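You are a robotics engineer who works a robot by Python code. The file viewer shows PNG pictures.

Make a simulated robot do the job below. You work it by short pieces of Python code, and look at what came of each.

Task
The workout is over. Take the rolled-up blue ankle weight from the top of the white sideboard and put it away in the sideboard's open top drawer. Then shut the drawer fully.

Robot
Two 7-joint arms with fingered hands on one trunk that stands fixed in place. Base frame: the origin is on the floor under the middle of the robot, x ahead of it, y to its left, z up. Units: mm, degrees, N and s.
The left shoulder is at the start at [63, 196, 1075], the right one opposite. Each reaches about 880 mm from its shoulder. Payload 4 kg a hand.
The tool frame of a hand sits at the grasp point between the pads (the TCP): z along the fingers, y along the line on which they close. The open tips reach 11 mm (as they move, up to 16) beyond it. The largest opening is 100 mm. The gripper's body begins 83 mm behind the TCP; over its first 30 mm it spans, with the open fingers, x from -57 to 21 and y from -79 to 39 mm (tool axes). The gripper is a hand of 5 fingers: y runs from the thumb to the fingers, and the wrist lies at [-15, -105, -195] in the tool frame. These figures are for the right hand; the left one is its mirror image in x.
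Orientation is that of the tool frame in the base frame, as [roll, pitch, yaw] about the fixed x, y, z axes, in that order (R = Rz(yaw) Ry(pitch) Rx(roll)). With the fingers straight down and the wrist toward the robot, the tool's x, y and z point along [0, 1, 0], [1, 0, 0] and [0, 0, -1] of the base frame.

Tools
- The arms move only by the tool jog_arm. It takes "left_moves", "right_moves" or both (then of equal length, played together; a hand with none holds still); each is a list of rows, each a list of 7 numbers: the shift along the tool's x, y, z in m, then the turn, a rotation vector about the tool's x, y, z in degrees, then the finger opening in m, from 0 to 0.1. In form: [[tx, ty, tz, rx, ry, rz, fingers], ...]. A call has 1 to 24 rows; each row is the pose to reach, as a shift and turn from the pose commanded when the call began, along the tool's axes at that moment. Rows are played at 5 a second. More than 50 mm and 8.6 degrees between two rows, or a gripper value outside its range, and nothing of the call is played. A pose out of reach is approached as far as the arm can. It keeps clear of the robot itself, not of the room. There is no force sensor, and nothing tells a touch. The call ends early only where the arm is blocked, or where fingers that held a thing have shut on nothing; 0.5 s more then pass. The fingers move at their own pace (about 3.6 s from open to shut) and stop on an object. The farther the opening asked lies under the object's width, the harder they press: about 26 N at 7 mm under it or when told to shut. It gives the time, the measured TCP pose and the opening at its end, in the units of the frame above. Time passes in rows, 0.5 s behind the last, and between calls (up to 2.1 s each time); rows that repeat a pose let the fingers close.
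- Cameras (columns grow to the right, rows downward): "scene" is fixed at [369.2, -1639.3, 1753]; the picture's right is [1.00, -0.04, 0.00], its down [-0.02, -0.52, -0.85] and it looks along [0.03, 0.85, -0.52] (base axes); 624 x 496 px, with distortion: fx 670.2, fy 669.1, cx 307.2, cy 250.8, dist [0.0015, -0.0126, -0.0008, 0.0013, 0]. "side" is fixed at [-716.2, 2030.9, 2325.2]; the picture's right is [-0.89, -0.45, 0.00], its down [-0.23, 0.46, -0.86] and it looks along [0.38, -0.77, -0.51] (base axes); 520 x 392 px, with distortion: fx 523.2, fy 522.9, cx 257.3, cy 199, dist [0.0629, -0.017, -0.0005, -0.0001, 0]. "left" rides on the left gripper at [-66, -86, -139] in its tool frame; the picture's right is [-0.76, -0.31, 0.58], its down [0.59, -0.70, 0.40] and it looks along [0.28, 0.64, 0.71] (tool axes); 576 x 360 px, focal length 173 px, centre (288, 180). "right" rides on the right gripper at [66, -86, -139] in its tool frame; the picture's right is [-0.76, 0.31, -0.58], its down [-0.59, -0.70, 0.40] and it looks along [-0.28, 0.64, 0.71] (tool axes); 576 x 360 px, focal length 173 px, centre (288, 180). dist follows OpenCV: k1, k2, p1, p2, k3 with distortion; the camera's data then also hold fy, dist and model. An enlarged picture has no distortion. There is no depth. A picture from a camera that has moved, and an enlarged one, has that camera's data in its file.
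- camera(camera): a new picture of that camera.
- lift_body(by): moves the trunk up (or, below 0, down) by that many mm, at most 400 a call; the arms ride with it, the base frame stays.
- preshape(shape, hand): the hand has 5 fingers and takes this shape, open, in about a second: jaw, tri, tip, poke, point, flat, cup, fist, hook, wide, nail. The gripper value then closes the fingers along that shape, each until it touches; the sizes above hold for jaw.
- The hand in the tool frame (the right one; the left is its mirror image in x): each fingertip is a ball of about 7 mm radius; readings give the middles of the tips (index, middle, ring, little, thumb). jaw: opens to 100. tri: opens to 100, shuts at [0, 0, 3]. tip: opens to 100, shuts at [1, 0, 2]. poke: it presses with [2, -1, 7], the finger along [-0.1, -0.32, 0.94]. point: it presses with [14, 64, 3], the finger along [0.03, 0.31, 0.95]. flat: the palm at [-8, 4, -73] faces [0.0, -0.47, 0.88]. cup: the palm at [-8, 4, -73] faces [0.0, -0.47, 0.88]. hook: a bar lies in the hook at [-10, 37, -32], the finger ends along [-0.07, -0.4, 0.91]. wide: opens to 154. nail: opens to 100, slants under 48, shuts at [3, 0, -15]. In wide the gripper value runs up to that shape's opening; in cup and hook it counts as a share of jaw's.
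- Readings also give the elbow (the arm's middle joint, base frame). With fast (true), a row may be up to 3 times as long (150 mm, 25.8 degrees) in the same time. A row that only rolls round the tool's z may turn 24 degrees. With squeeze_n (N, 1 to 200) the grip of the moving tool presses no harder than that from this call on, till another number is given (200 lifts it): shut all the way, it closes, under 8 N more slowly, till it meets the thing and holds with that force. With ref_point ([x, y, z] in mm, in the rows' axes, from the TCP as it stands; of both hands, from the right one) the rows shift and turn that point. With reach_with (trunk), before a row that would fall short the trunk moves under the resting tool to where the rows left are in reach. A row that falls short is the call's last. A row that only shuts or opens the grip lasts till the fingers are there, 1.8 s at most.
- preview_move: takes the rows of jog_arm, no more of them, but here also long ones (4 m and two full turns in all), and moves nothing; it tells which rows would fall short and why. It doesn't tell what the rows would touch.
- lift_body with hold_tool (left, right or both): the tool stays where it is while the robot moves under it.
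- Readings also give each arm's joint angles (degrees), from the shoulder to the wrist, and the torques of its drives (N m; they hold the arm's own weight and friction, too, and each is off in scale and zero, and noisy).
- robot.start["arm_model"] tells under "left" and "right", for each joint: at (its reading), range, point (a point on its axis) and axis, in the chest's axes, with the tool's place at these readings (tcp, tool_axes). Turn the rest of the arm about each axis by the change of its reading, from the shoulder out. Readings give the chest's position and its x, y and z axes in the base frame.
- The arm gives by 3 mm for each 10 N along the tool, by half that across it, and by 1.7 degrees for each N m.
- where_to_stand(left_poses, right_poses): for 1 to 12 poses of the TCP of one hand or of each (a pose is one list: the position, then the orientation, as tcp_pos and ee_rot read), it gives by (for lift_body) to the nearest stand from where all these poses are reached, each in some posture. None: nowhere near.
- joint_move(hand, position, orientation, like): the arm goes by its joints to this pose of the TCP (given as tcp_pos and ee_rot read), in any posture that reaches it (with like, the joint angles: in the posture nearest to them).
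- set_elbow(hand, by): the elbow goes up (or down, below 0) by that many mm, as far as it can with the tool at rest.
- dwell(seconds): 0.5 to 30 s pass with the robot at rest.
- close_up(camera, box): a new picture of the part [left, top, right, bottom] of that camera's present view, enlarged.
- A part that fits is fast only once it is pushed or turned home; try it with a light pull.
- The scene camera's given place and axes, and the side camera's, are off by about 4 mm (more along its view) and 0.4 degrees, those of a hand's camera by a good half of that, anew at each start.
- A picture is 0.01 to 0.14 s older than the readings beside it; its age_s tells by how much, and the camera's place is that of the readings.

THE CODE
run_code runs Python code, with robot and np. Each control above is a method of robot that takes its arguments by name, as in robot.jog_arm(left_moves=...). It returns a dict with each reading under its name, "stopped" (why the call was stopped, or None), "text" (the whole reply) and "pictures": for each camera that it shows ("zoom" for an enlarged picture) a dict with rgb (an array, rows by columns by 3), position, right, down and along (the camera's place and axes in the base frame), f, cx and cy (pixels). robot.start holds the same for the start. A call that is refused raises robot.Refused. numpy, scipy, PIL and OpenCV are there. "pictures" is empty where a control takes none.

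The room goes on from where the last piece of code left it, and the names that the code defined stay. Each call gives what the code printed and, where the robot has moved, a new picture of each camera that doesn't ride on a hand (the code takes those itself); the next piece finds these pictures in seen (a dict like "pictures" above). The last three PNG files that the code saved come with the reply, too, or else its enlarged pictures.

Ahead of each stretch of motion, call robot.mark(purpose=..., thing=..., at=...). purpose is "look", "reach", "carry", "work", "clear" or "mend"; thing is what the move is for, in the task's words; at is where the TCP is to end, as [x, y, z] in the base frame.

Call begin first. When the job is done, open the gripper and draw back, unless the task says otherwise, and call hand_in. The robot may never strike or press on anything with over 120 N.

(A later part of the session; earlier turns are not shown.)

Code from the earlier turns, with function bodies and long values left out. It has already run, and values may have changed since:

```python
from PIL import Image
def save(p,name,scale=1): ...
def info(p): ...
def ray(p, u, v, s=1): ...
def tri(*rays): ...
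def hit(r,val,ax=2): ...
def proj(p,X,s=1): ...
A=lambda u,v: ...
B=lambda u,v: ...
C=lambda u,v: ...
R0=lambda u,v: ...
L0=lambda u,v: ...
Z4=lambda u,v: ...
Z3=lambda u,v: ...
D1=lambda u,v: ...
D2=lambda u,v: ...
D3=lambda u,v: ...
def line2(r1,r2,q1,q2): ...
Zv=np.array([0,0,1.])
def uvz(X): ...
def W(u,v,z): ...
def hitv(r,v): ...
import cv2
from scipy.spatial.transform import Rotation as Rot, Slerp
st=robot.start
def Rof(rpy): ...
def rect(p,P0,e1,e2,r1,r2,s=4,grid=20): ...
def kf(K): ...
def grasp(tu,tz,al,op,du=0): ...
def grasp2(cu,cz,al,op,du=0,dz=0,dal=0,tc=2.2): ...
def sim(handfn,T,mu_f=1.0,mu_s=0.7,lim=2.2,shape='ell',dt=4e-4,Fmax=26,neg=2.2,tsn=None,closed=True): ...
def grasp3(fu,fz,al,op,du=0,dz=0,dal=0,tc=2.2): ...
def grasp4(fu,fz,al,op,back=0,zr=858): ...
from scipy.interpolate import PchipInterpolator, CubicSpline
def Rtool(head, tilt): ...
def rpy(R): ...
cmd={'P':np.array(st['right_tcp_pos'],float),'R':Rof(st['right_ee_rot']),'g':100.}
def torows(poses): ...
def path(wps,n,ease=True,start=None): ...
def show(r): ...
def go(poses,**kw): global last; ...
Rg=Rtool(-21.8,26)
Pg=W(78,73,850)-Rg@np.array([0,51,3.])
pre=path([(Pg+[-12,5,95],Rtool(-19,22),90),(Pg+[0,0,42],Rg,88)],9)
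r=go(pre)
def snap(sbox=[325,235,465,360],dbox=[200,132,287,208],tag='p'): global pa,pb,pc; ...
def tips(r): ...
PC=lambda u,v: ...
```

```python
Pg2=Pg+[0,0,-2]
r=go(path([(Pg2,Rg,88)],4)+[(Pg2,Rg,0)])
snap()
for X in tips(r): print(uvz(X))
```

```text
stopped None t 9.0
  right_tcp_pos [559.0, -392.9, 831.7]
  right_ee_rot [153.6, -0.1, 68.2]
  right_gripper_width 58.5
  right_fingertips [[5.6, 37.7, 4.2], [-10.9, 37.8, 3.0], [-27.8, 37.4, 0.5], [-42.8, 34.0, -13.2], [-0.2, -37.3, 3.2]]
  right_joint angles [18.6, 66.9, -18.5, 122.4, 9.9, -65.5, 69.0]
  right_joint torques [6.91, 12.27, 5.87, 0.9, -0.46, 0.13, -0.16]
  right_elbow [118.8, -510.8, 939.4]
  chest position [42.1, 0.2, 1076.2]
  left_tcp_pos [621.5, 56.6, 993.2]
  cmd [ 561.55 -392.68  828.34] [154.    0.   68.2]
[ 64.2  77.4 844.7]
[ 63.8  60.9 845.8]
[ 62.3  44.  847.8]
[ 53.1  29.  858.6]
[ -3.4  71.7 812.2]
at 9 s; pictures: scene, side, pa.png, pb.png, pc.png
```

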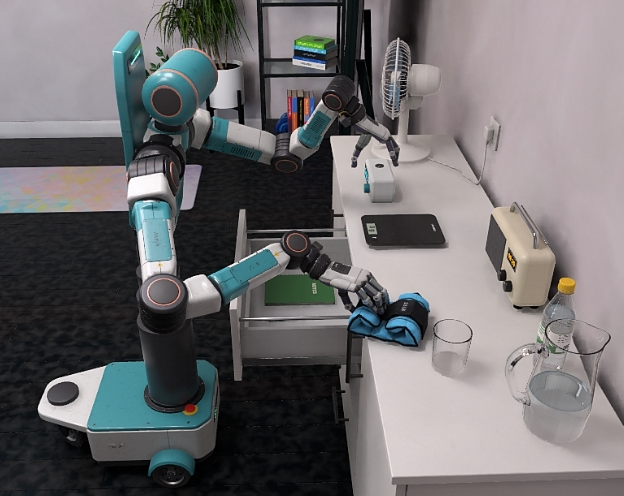

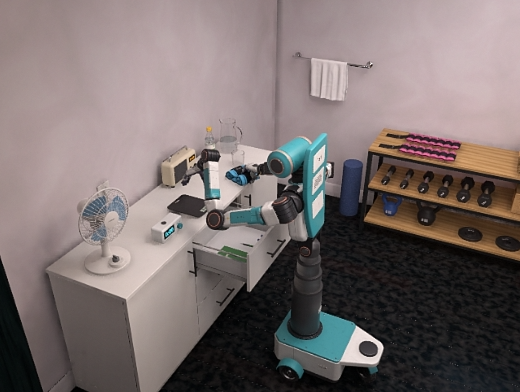

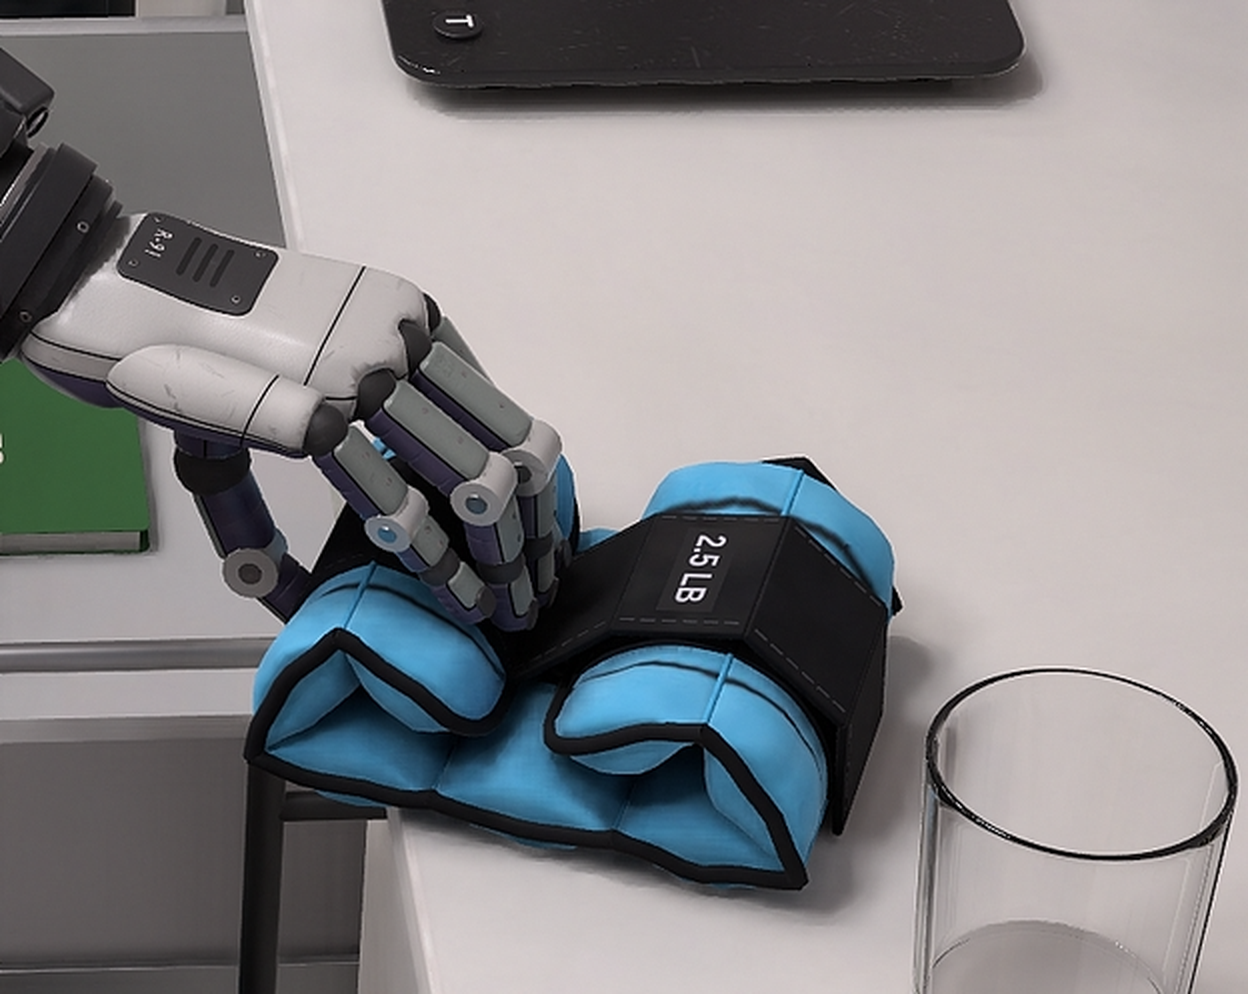

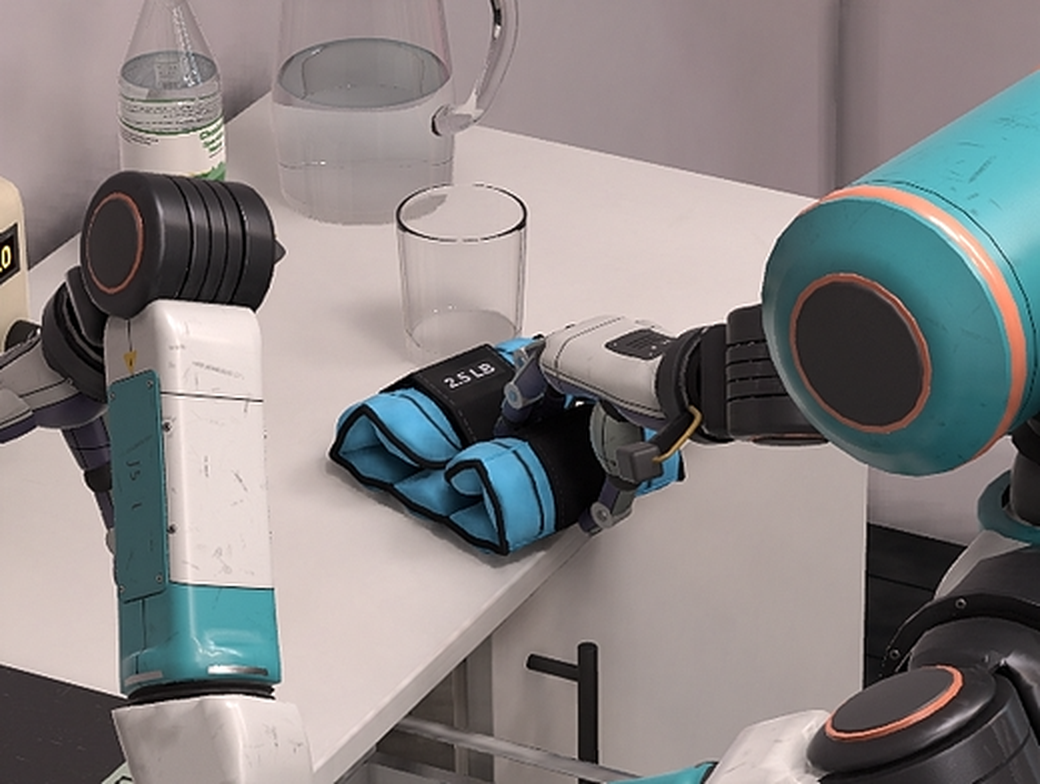

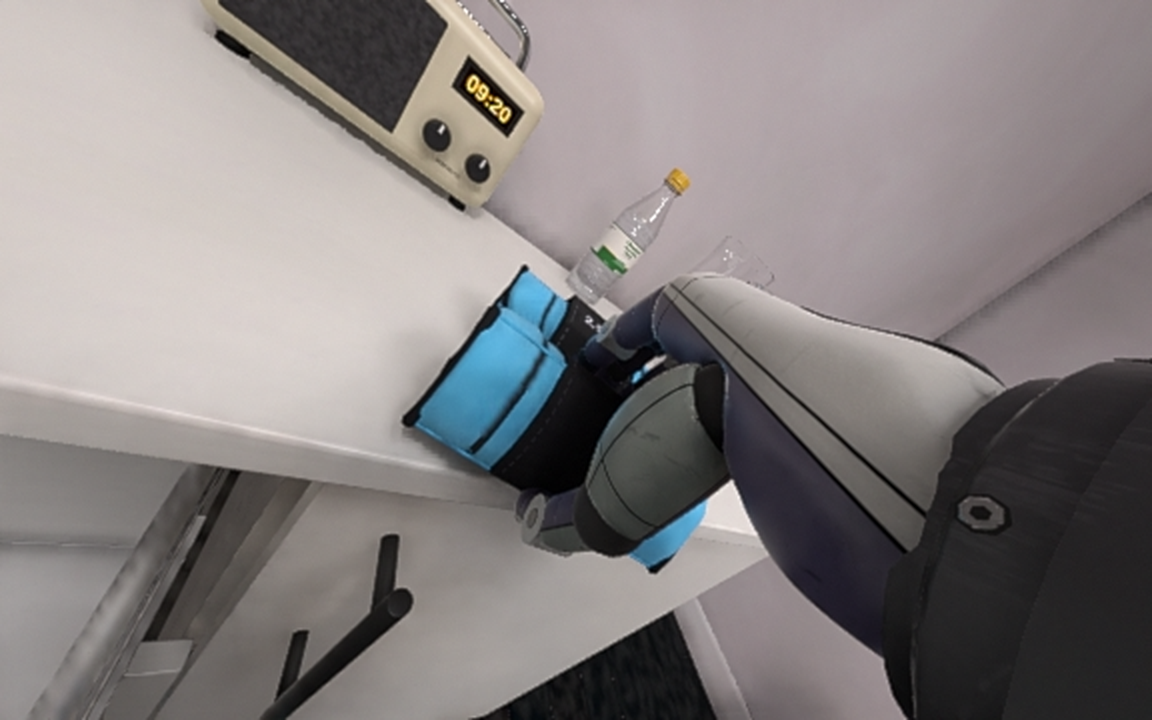

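```python
PA=lambda u,v:ray(pa,u,v,2)
for n,uv in dict(P5=(255,755),P4=(436,798),P6=(338,638),P1=(703,733),P2=(798,880)).items(): print(n,hitv(PA(*uv),0))
print('P7',hitv(PA(517,675),37))
import inspect
def sim(handfn,T,mu_f=1.0,mu_s=0.7,lim=2.2,shape='lens',dt=4e-4,Fmax=26,neg=2.2,tsn=None,jd=2e-3,jf=0.,view=(-90,1190,330,400),marks=()):
    P=np.array([(80.8,833),(128.3,855.8),(159.6,812.8),(106.4,812.8),(53.2,812.8),(0,812.8),(31.3,855.8),(78.8,833),(93,869.5),(130.5,864),(161,841),(165,803.3)])/1000.
    n=11;d=P[1:]-P[:-1];L=np.linalg.norm(d,axis=1);th=np.unwrap(np.arctan2(d[:,1],d[:,0]));x=(P[1:]+P[:-1])/2
    x=x[:,0]+1j*x[:,1]
    m=np.array([.16]*7+[.06]*4);g=np.array([.16]*7+[.02]*4)*9.81;I=m*L**2/5
    bi=[];of=[];rr=[]
    if shape=='ell': sh=[(o,11.5*np.sqrt(1-o*o/(25**2-11.5**2))) for o in (0,5,-5,10,-10,14,-14,17,-17,19.6,-19.6)]
    elif shape=='lens': sh=[(o,36.5-np.hypot(25,o)) for o in (0,5,-5,10,-10,14,-14,17,-17,20,-20,23,-23)]
    else: sh=[(o,11.5) for o in (-12,-8,-4,0,4,8,12)]
    zt=.8013
    for i in range(7):
        for o,r in sh: bi.append(i);of.append(o/1e3);rr.append(r/1e3)
    for i in range(7,11):
        for o in np.linspace(-18 if i>7 else -8,18,15): bi.append(i);of.append(o/1e3);rr.append(.0015)
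    nf=10
    bi=np.array(bi+[11]*nf+[12]*nf);of=np.array(of);rr=np.array(rr+[.0075]*(2*nf));N=len(bi);No=len(of)
    ok=np.triu((np.abs(bi[:,None]-bi[None,:])>1)|((bi[:,None]==10)&(bi[None,:]==11)),1)
    v=np.zeros(n,complex);w=np.zeros(n);S=np.zeros((N,N));Sg=np.zeros(No);k=8e3;kj=4e4;Sj=np.zeros(10);JF=np.array([jf]*6+[0]*4)
    op=handfn(0)[3];Fs=0;out=[];prev=None;steps=int(T/dt);give=0
    sn=set(int(q/dt)-1 for q in tsn);ext=[1e9,-1e9];JD=np.array([jd]*6+[1e-4]*4)
    for s in range(steps):
        t=s*dt;hu,hz,al,oc=handfn(t)
        if oc<op and Fs<Fmax: op-=28*dt*min(1,(Fmax-Fs)/5)
        elif oc>op: op+=28*dt
        ey=np.exp(-1j*np.radians(al));ez=-1j*ey;c0=(hu+1j*hz)+give
        zz=np.linspace(3,-48,nf);inn=np.maximum(0,-17-zz)*0.3*(op-55)/45-(3-zz)*0.1*(100-op)/45
        fc=np.r_[c0+ey*(-op/2-7.5+inn)+ez*zz,c0+ey*(op/2+7.5-inn)+ez*zz]/1e3
        e=np.exp(1j*th);c=np.r_[x[bi[:No]]+e[bi[:No]]*of,fc]
        fv=np.zeros(2,complex) if prev is None else (fc[[0,nf]]-prev)/dt;prev=fc[[0,nf]]
        if s%25==0:
            ii,jj=np.nonzero(ok&(np.abs(c[:,None]-c[None,:])<rr[:,None]+rr[None,:]+.006))
            cc=c[bi<7].real;ext=[min(ext[0],(cc-rr[bi<7]).min()*1e3),max(ext[1],(cc+rr[bi<7]).max()*1e3)]
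        F=np.zeros(13,complex);Tq=np.zeros(13);X=np.r_[x,0,0];Vv=np.r_[v,fv];Ww=np.r_[w,0,0]
        dd=c[ii]-c[jj];ds=np.abs(dd)+1e-9;nn=dd/ds;pen=np.maximum(0,rr[ii]+rr[jj]-ds);cp=c[ii]-nn*rr[ii]
        a_,b_=bi[ii],bi[jj];ra=cp-X[a_];rb=cp-X[b_];rv=(Vv[a_]+1j*Ww[a_]*ra-Vv[b_]-1j*Ww[b_]*rb)*nn.conj()
        fn=np.maximum(0,k*pen-3*rv.real*(pen>0));mu=np.where(b_>10,mu_f,mu_s)
        ft=np.clip(S[ii,jj]-k*rv.imag*dt,-mu*fn,mu*fn);S[ii,jj]=ft;f=(fn+1j*ft)*nn
        np.add.at(F,a_,f);np.add.at(F,b_,-f);np.add.at(Tq,a_,(ra.conj()*f).imag);np.add.at(Tq,b_,-(rb.conj()*f).imag)
        Fs+=(((F[12]-F[11])*np.conj(ey)).real/2-Fs)*0.05
        b0=bi[:No];pen=np.maximum(0,zt+rr[:No]-c[:No].imag);ra=c[:No]-1j*rr[:No]-x[b0];rv=v[b0]+1j*w[b0]*ra
        fn=np.maximum(0,k*pen-5*rv.imag*(pen>0));Sg=np.clip(Sg-k*rv.real*dt,-mu_s*fn,mu_s*fn);f=Sg+1j*fn
        np.add.at(F,b0,f);np.add.at(Tq,b0,(ra.conj()*f).imag)
        hf=F[11]+F[12];give+=(hf.real*.2+1j*hf.imag*.3-give)*dt/0.08;F=F[:n];Tq=Tq[:n];r=e*L/2
        f=kj*((x[1:]-r[1:])-(x[:-1]+r[:-1]))+10*((v[1:]-1j*w[1:]*r[1:])-(v[:-1]+1j*w[:-1]*r[:-1]))
        F[:-1]+=f;F[1:]-=f;Tq[:-1]+=(r[:-1].conj()*f).imag;Tq[1:]+=(r[1:].conj()*f).imag
        q=th[1:]-th[:-1];dw=w[1:]-w[:-1];Sj=np.clip(Sj+2*dw*dt,-JF,JF);tq=8*(q-np.clip(q,-lim,np.array([neg]*6+[2.2]*4)))+JD*dw+Sj;Tq[:-1]+=tq;Tq[1:]-=tq
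        dm=60 if t<.15 else 0.7
        v+=dt*((F-1j*g)/m-dm*v);w+=dt*(Tq/I-dm*w);x+=v*dt;th+=w*dt
        if s in sn: out.append((t,c.copy(),op,Fs,hf,ext));ext=[1e9,-1e9]
    ims=[];u0,z0,Wd,Ht=view
    for t,c,op,Fs,hf,ext in out:
        im=np.full((Ht,Wd,3),255,np.uint8)
        for cc,r,b_ in zip(c,rr,bi): cv2.circle(im,(int((cc.real*1e3-u0)*16),int((z0-cc.imag*1e3)*16)),int(r*16e3),(200,0,0) if b_>10 else (0,0,0) if b_>6 else (0,120+b_%2*70,255),-1,cv2.LINE_AA,4)
        for mu_,mz in marks: cv2.circle(im,(int(mu_-u0),int(z0-mz)),5,(0,160,0),-1)
        cv2.line(im,(0,z0-801),(Wd,z0-801),(0,0,0));cv2.line(im,(0,0),(0,Ht),(150,150,150));cv2.putText(im,'t%.1f op%.0f F%.0f %.0f,%.0f ext %.0f %.0f'%(t,op,Fs,hf.real,hf.imag,*ext),(2,12),0,.45,(0,0,0));ims.append(im)
    return np.vstack([np.hstack(ims[i:i+6]) for i in range(0,len(ims),6)]),(bool(x[:7].imag.max()>.91),round(op))
def kf(K):
    K=np.array(K,float);ts=np.arange(0,K[-1,0]+3,4e-4);M=np.c_[PchipInterpolator(K[:,0],K[:,1:4])(np.minimum(ts,K[-1,0])),K[np.searchsorted(K[:,0],ts,'right')-1,4]].tolist()
    return lambda t:M[int(round(t/4e-4))]
G0=[(0,31,870,-26,88),(.7,31,828,-26,0),(2,31,828,-26,0)]
ims=[]
for uend,sh in((85,'lens'),(125,'lens'),(105,'ell')):
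    K=G0+[(3,35,850,-26,0),(4,70,940,-22,0),(5,uend-8,1060,-18,0),(6,uend,1115,-15,0)]
    im,res=sim(kf(K),7,tsn=[3,4,4.5,5,6,7],shape=sh,marks=[(204,850)]);ims.append(im);print(res)
Image.fromarray(np.vstack(ims)).save('s1.png')
```

```text
P5 [  2.7  -0.  813.7]
P4 [ 55.8  -0.  812.4]
P6 [ 25.2  -0.  860.7]
P1 [128.8  -0.  854.5]
P2 [158.8  -0.  811.2]
P7 [ 68.6  37.  832.3]
(True, 48)
(True, 48)
(True, 48)
at 9 s; pictures: s1.png
```

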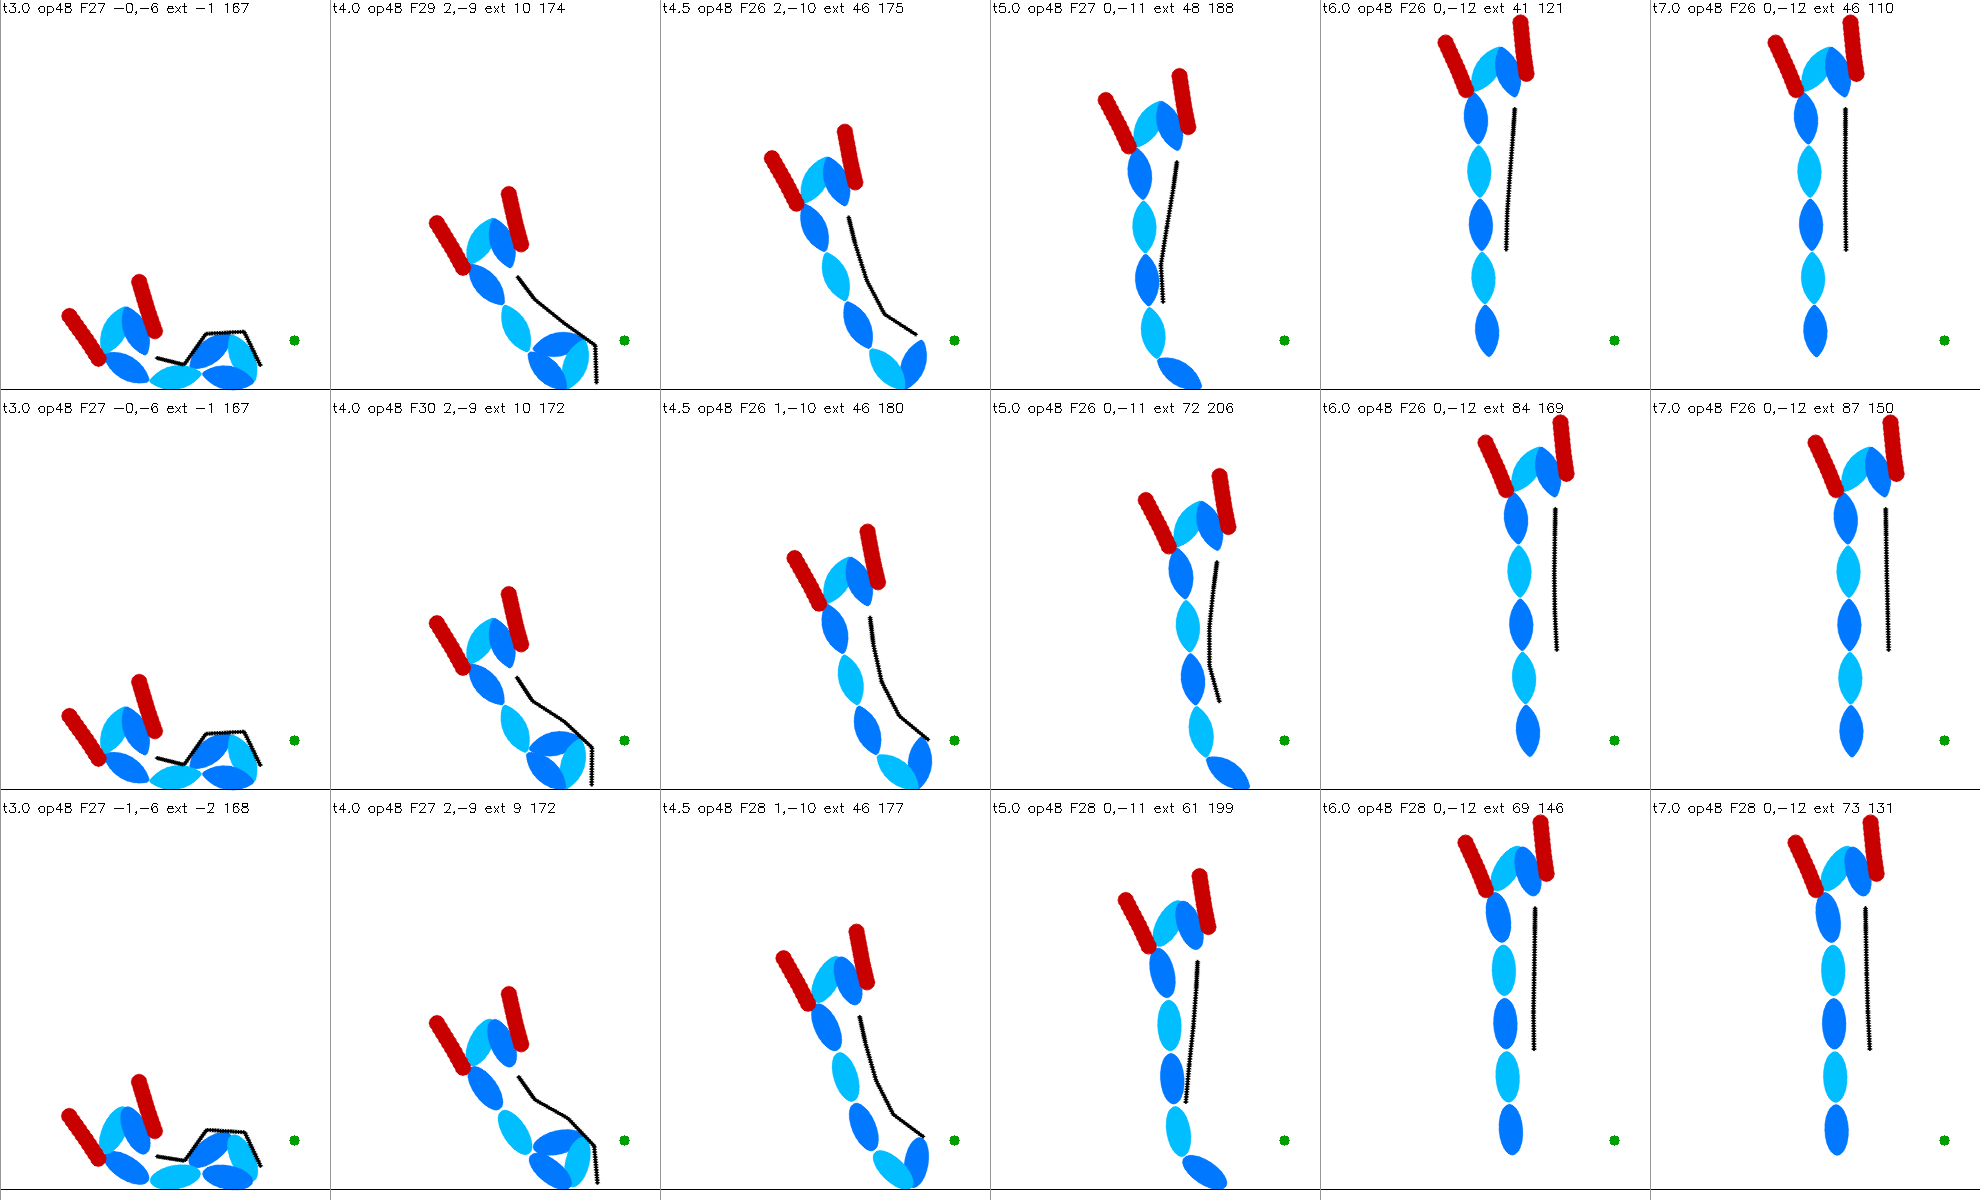

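```python
robot.mark(purpose='carry',thing='rolled-up blue ankle weight',at=[500,-180,640])
def timed(K,g=0):
    # K rows: t,x,y,z,head,tilt
    K=np.array(K,float);f=PchipInterpolator(K[:,0],K[:,1:]);ts=np.arange(0.2,K[-1,0]+1e-6,0.2)
    return [(m[:3],Rtool(m[3],m[4]),g) for m in f(ts)]
ps=timed([(0,*Pg2,-21.8,26),(1.2,*W(35,73,850),-21.8,26),(2.0,*W(48,73,890),-21.8,25)])
r=go(ps)
snap()
for X in tips(r): print(uvz(X))
```

```text
stopped None t 11.4
  right_tcp_pos [577.5, -400.0, 889.6]
  right_ee_rot [154.9, -0.1, 68.2]
  right_gripper_width 30.2
  right_fingertips [[7.0, 21.1, 3.5], [-10.8, 22.0, 1.9], [-26.9, 23.5, -0.3], [-41.7, 26.1, -10.6], [0.0, -25.9, 3.0]]
  right_joint angles [29.2, 66.9, -17.9, 120.8, 20.7, -70.6, 60.7]
  right_joint torques [11.49, 12.8, 8.87, 4.23, -1.45, 0.65, -0.09]
  right_elbow [144.0, -505.7, 952.9]
  chest position [45.6, -0.4, 1076.1]
  left_tcp_pos [623.0, 55.0, 992.7]
  cmd [ 577.48 -399.05  890.  ] [155.    0.   68.2]
[ 69.   79.1 895.4]
[ 69.1  61.3 897.2]
[ 69.5  45.2 899.8]
[ 67.5  30.4 910.2]
[ 26.2  72.1 875.9]
at 11 s; pictures: scene, side, pa.png, pb.png, pc.png
```

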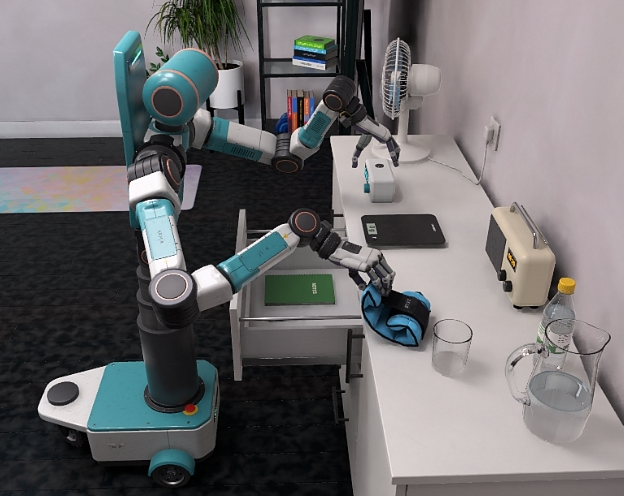

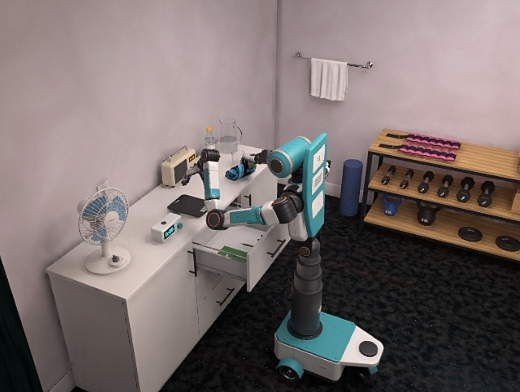

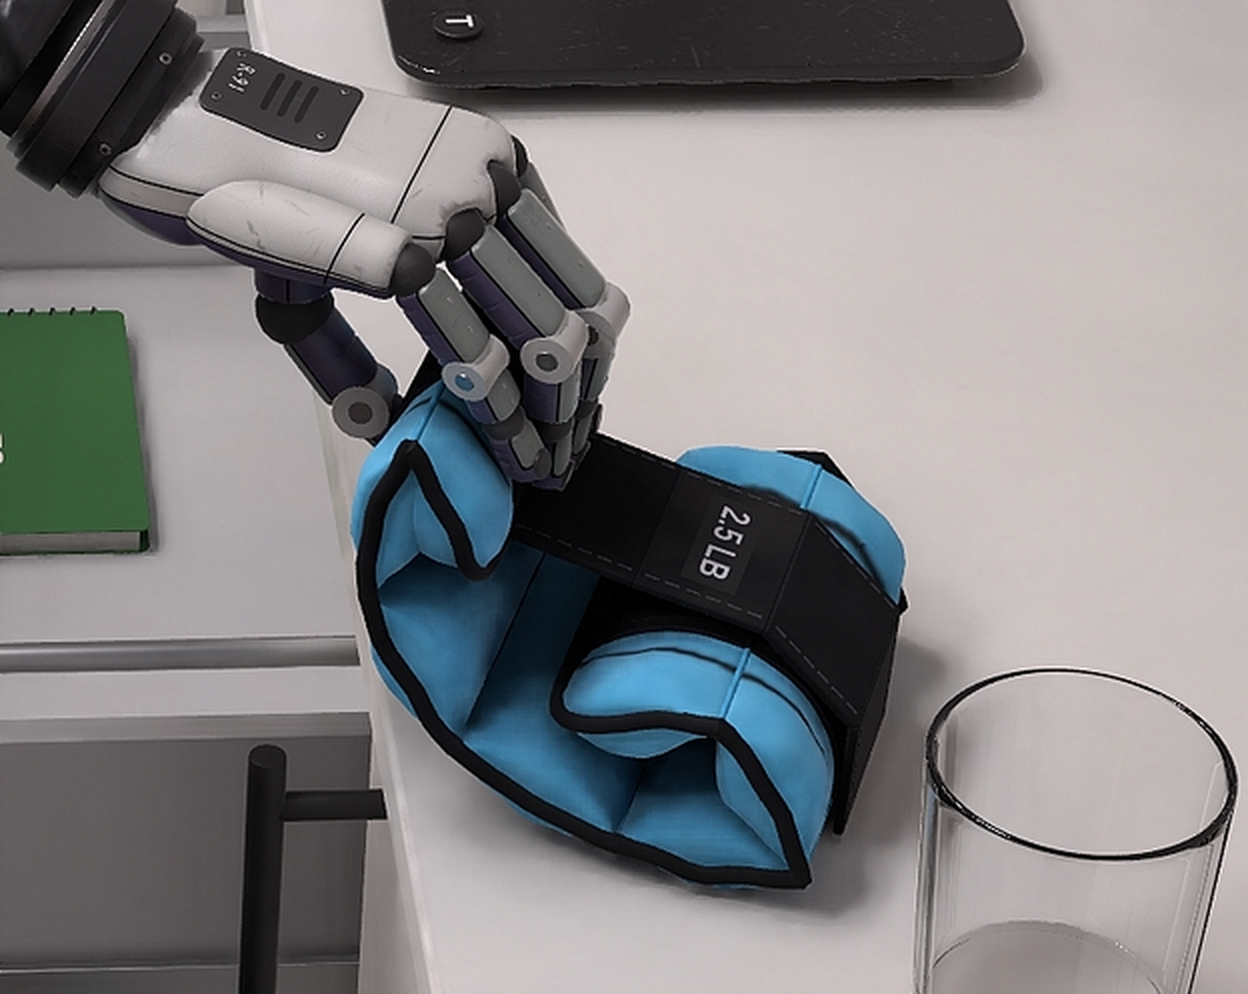

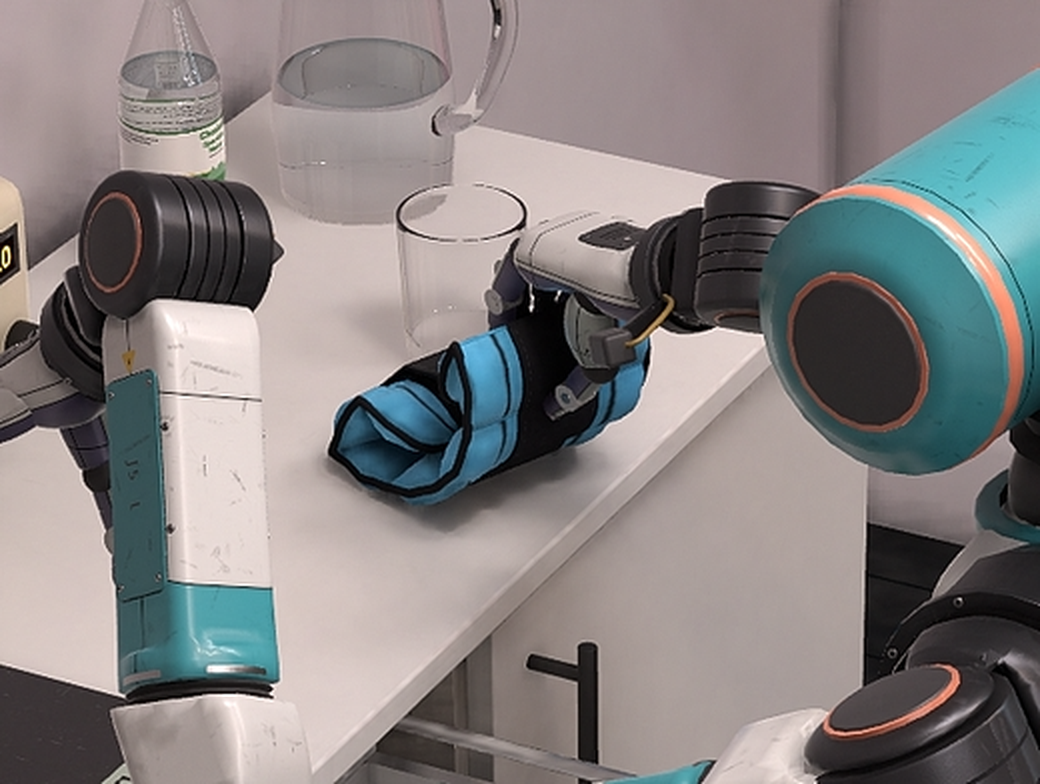

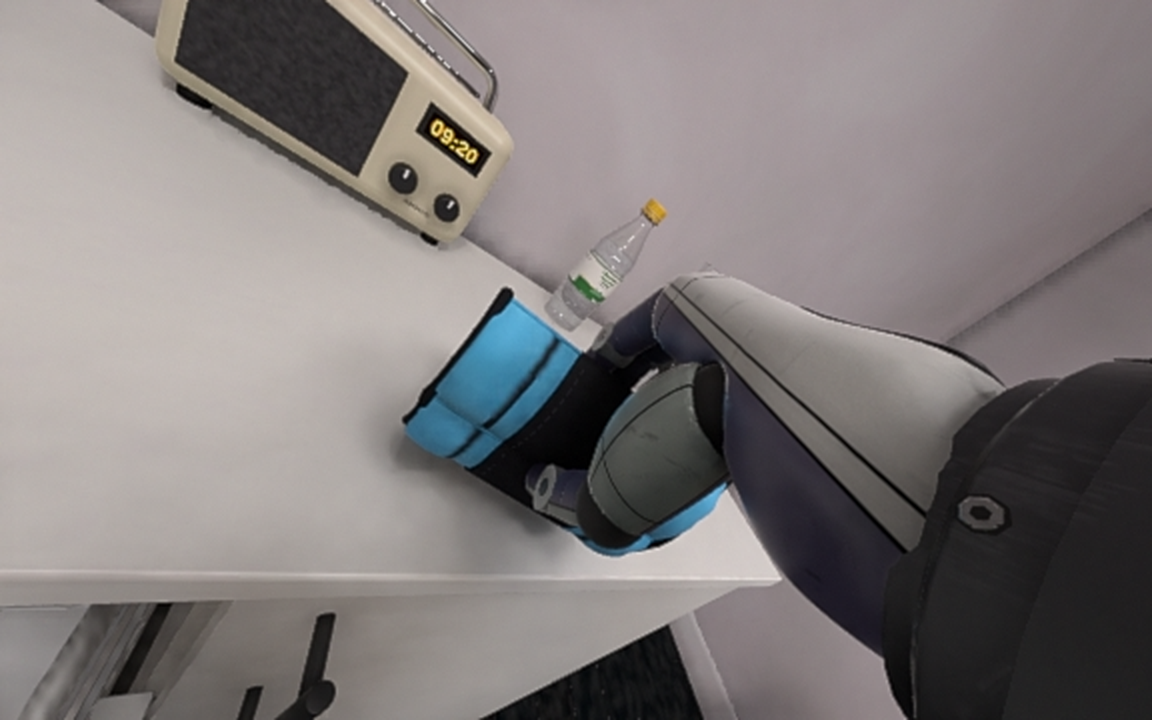

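```python
for n,uv in dict(P6=(411,447),P5=(368,598),P4=(460,748),P3=(615,843),P2=(802,878),P1=(722,722)).items(): print(n,hitv(PA(*uv),0))
for n,uv in dict(P7=(508,538),S1=(636,585),S2=(765,630),S3=(857,722),S4=(839,830),P0=(600,580)).items(): print(n,hitv(PA(*uv),37))
print(uvz(tri(PC(507,294),ray(pb,455,345,2))[0]),uvz(tri(PC(428,394),ray(pb,467,428,2))[0]))
e3=robot.close_up(camera='scene',box=[355,268,440,352])['pictures']['zoom']
def saveg(p,name,g=0.55,s=2):
    im=np.asarray(p['rgb']).astype(float)/255
    Image.fromarray((im**g*255).astype(np.uint8)).resize((im.shape[1]*s,im.shape[0]*s),Image.LANCZOS).save(name)
saveg(e3,'e3.png')
```

```text
P6 [ 42.8  -0.  929.5]
P5 [ 33.1  -0.  876.5]
P4 [ 61.7   0.  831.7]
P3 [107.3  -0.  810.3]
P2 [159.8  -0.  812.2]
P1 [133.7  -0.  859.5]
P7 [ 63.3  37.  878.9]
S1 [100.3  37.  871.8]
S2 [137.3  37.  865.5]
S3 [165.2  37.  840.7]
S4 [163.7  37.  801.9]
P0 [ 90.1  37.  871. ]
[ 44.9 136.  930. ] [ 29.2 138.1 883. ]
at 11 s; pictures: e3.png
```

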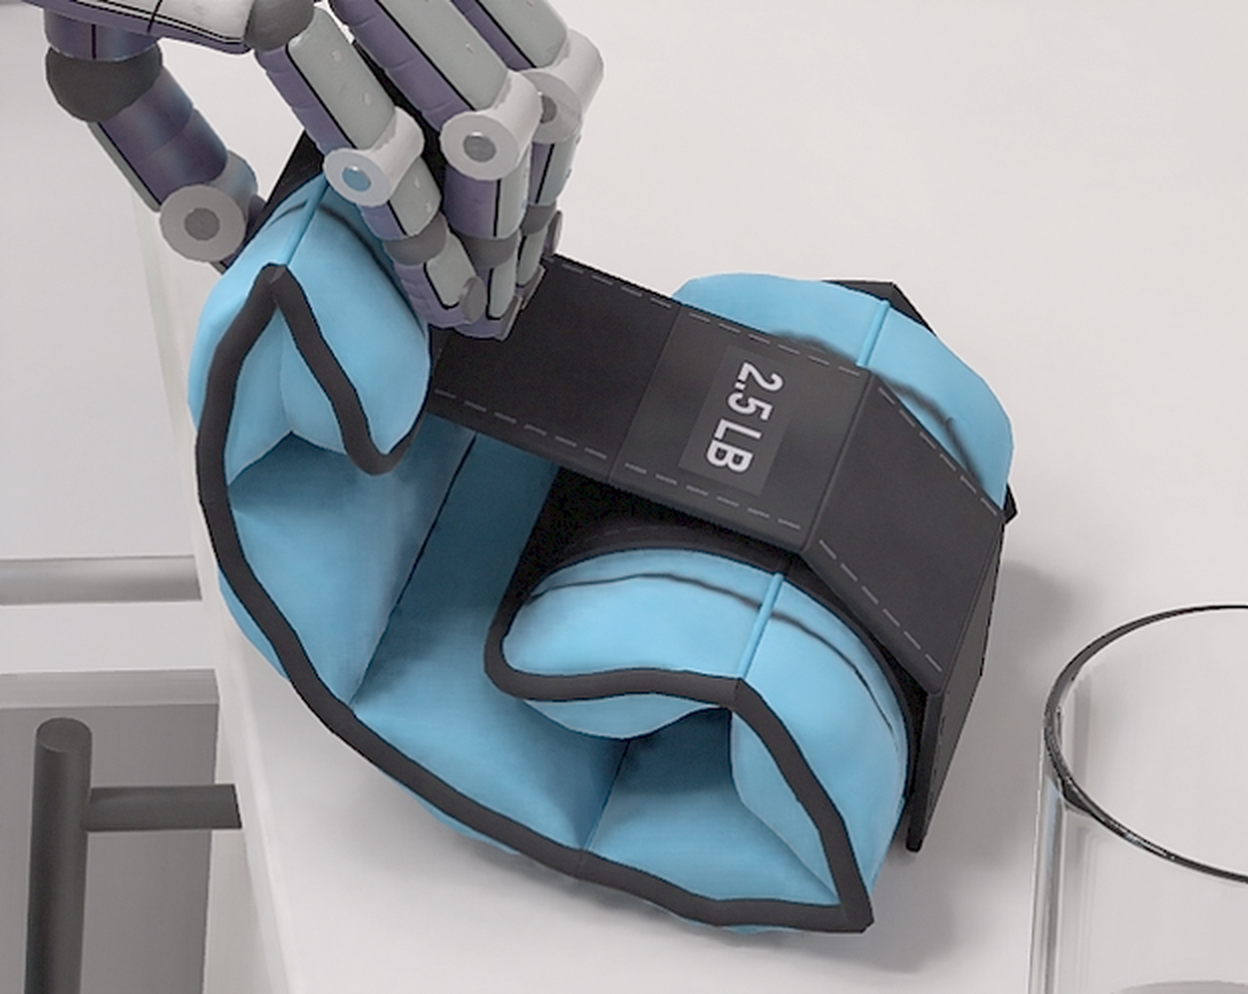

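```python
r=go(path([(W(78,73,945),Rtool(-21.8,20),0),(W(88,76,1015),Rtool(-20,16),0)],10))
snap(sbox=[305,200,485,360],dbox=[190,118,300,208])
for X in tips(r): print(uvz(X))
```

```text
stopped None t 14.5
  right_tcp_pos [615.9, -412.7, 1015.3]
  right_ee_rot [163.7, -0.3, 70.2]
  right_gripper_width 23.1
  right_fingertips [[8.1, 20.0, 3.6], [-10.5, 20.8, 3.2], [-26.7, 21.9, 0.4], [-42.7, 23.4, -10.6], [0.1, -27.0, 3.5]]
  right_joint angles [61.7, 58.4, -22.4, 105.5, 39.7, -88.5, 38.6]
  right_joint torques [17.42, 9.87, 9.23, 4.62, -1.56, 1.6, -0.02]
  right_elbow [231.9, -481.1, 985.4]
  chest position [43.9, -0.3, 1077.1]
  left_tcp_pos [624.5, 55.0, 992.3]
  cmd [ 615.73 -411.12 1015.  ] [164.   0.  70.]
[ 108.7   83.4 1017.5]
[ 110.    64.8 1018. ]
[ 110.8   48.6 1020.9]
[ 109.7   32.5 1031.8]
[  63.8   73.9 1004.4]
at 15 s; pictures: scene, side, pa.png, pb.png, pc.png
```

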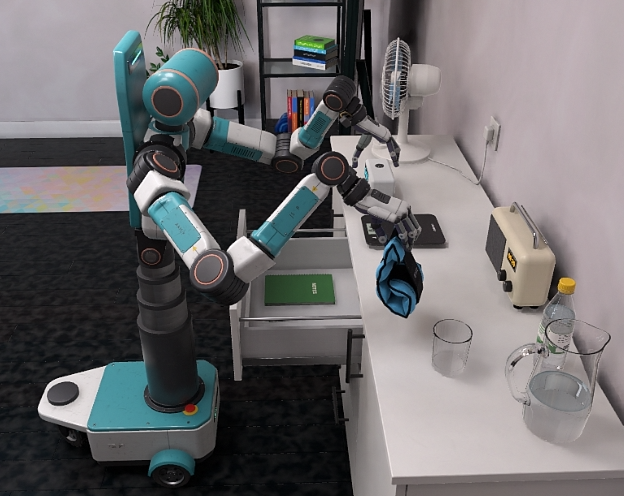

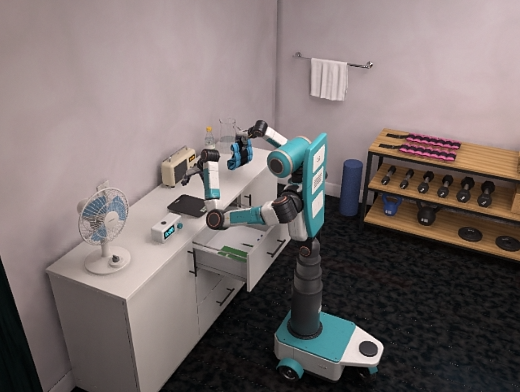

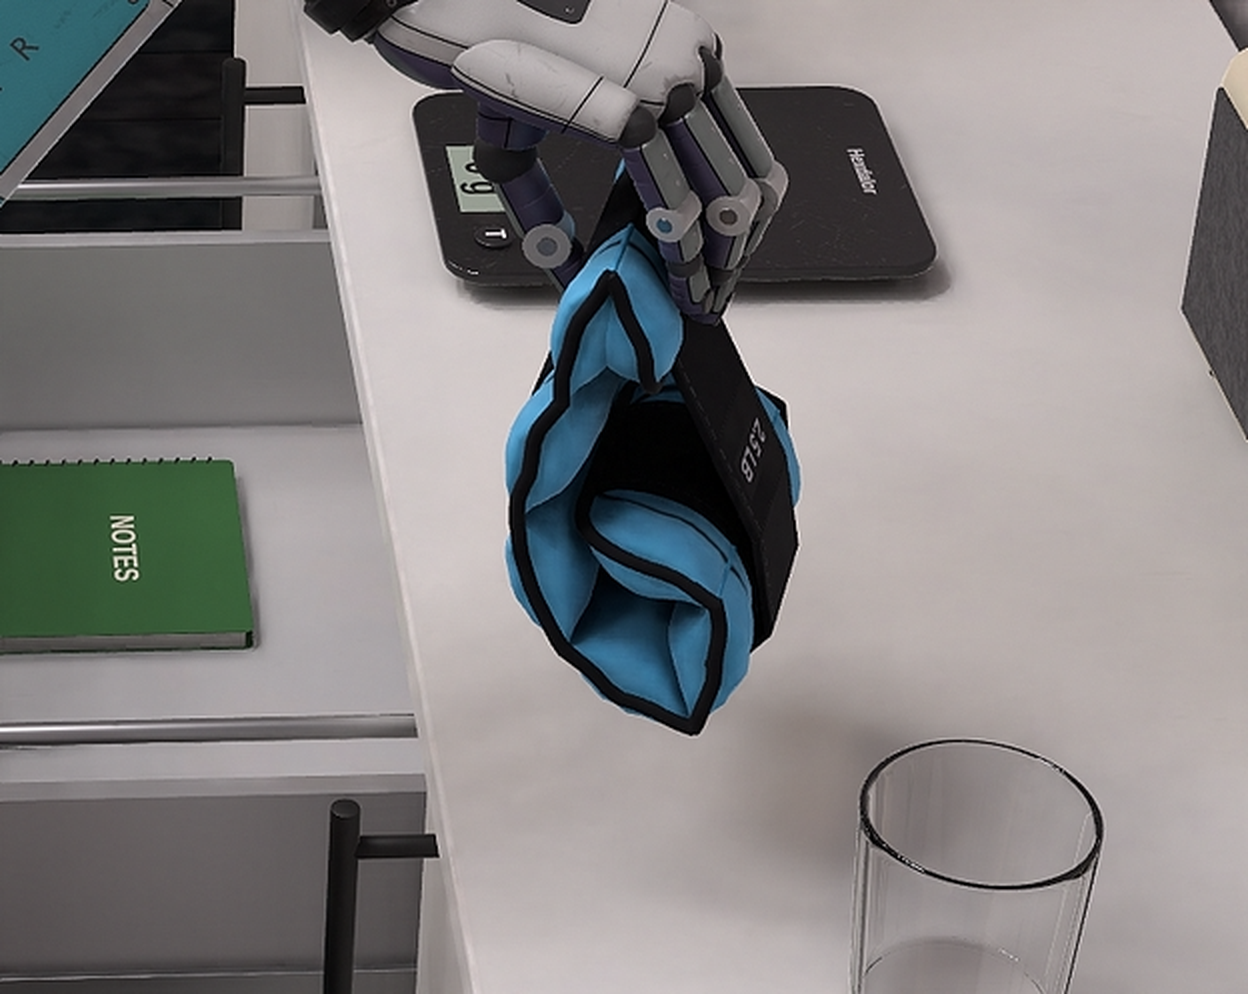

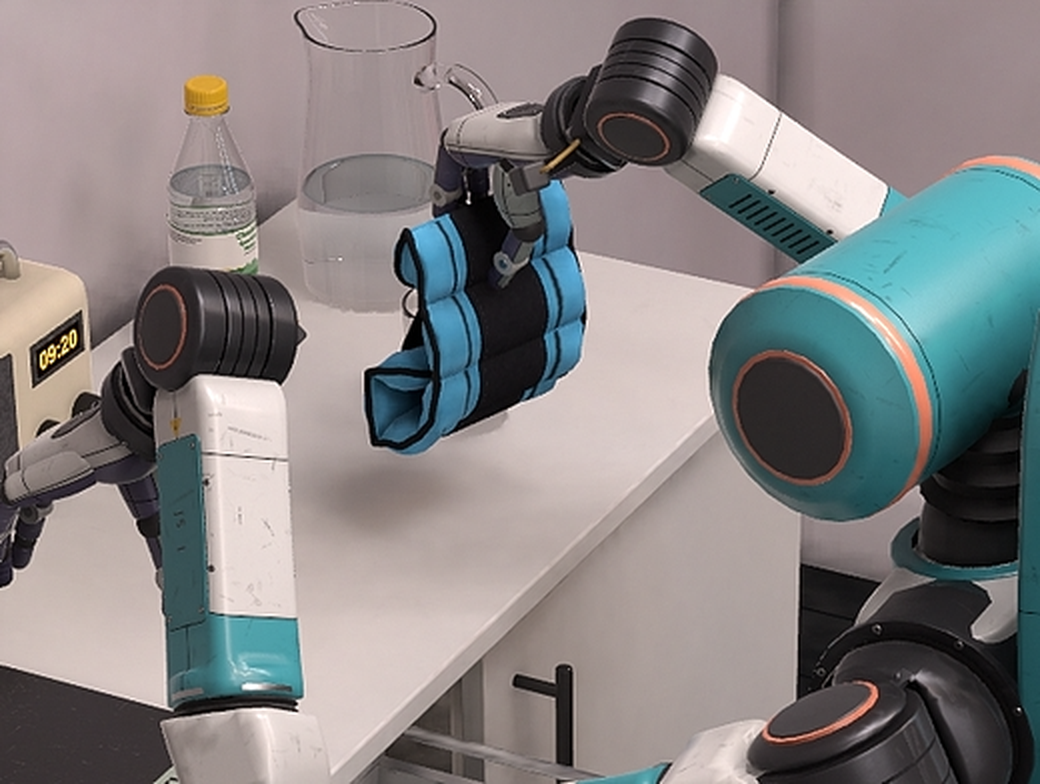

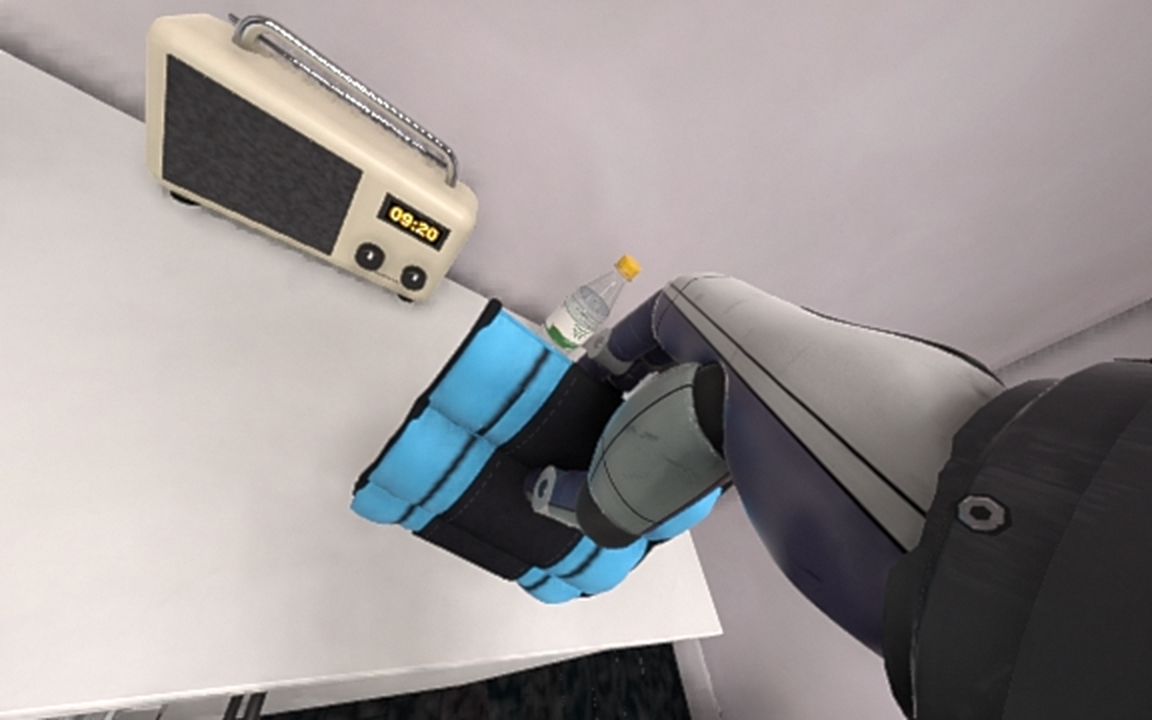

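```python
PB=lambda u,v:ray(pb,u,v,2)
T=np.array(last['right_tcp_pos']);Rh=Rtool(-19.8,0)
def rel(X): d=np.array(X)-T; return np.array([d@Rh[:,1],d@Rh[:,0],d[2]]).round(1)
for n,rs in dict(P6p=(PC(495,304),PB(406,232)),P5p=(PC(420,405),PB(421,306)),P4p=(PC(358,487),PB(436,375)),P1p=(PA(782,403),PB(368,373)),P6m=(PA(610,277),PB(557,183)),P5m=(PA(561,398),PB(573,248)),P4m=(PA(516,510),PB(586,316))).items():
    X,e=tri(*rs);print(n,rel(X),e)
def hitrel(r,v):
    o,d=r;t=(v-(o-T)@Rh[:,0])/(d@Rh[:,0]);return rel(o+d*t)
for n,uv in dict(P6=(610,277),P5=(561,398),P4=(516,510),P3=(563,648),P2=(695,730),P1=(717,604)).items(): print(n,hitrel(PA(*uv),-72))
for n,uv in dict(P7=(672,360),S2=(745,505),S3=(762,580),S4=(752,650)).items(): print(n,hitrel(PA(*uv),-35))
```

```text
P6p [-5.9 67.5 38.1] [1.8, 1.8]
P5p [-22.7  67.8 -10.2] [3.5, 3.5]
P4p [-39.8  68.7 -54.2] [4.9, 4.9]
P1p [ 42.3  63.1 -83.4] [1.2, 1.2]
P6m [ -5.5 -66.1  34. ] [1.2, 1.2]
P5m [-17.3 -70.5 -12.3] [0.2, 0.2]
P4m [-29.7 -71.1 -59.5] [0.1, 0.1]
P6 [ -3.6 -72.   38.5]
P5 [-16.9 -72.  -11.1]
P4 [-29.6 -72.  -59. ]
P3 [ -10.   -72.  -112.8]
P2 [  38.1  -72.  -137.3]
P1 [ 41.5 -72.  -83.1]
P7 [ 13.8 -35.  -12.4]
S2 [ 43.2 -35.  -65.9]
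S3 [ 51.7 -35.  -95.7]
S4 [  50.7  -35.  -126. ]
at 15 s; pictures: none, as the robot has not moved
```

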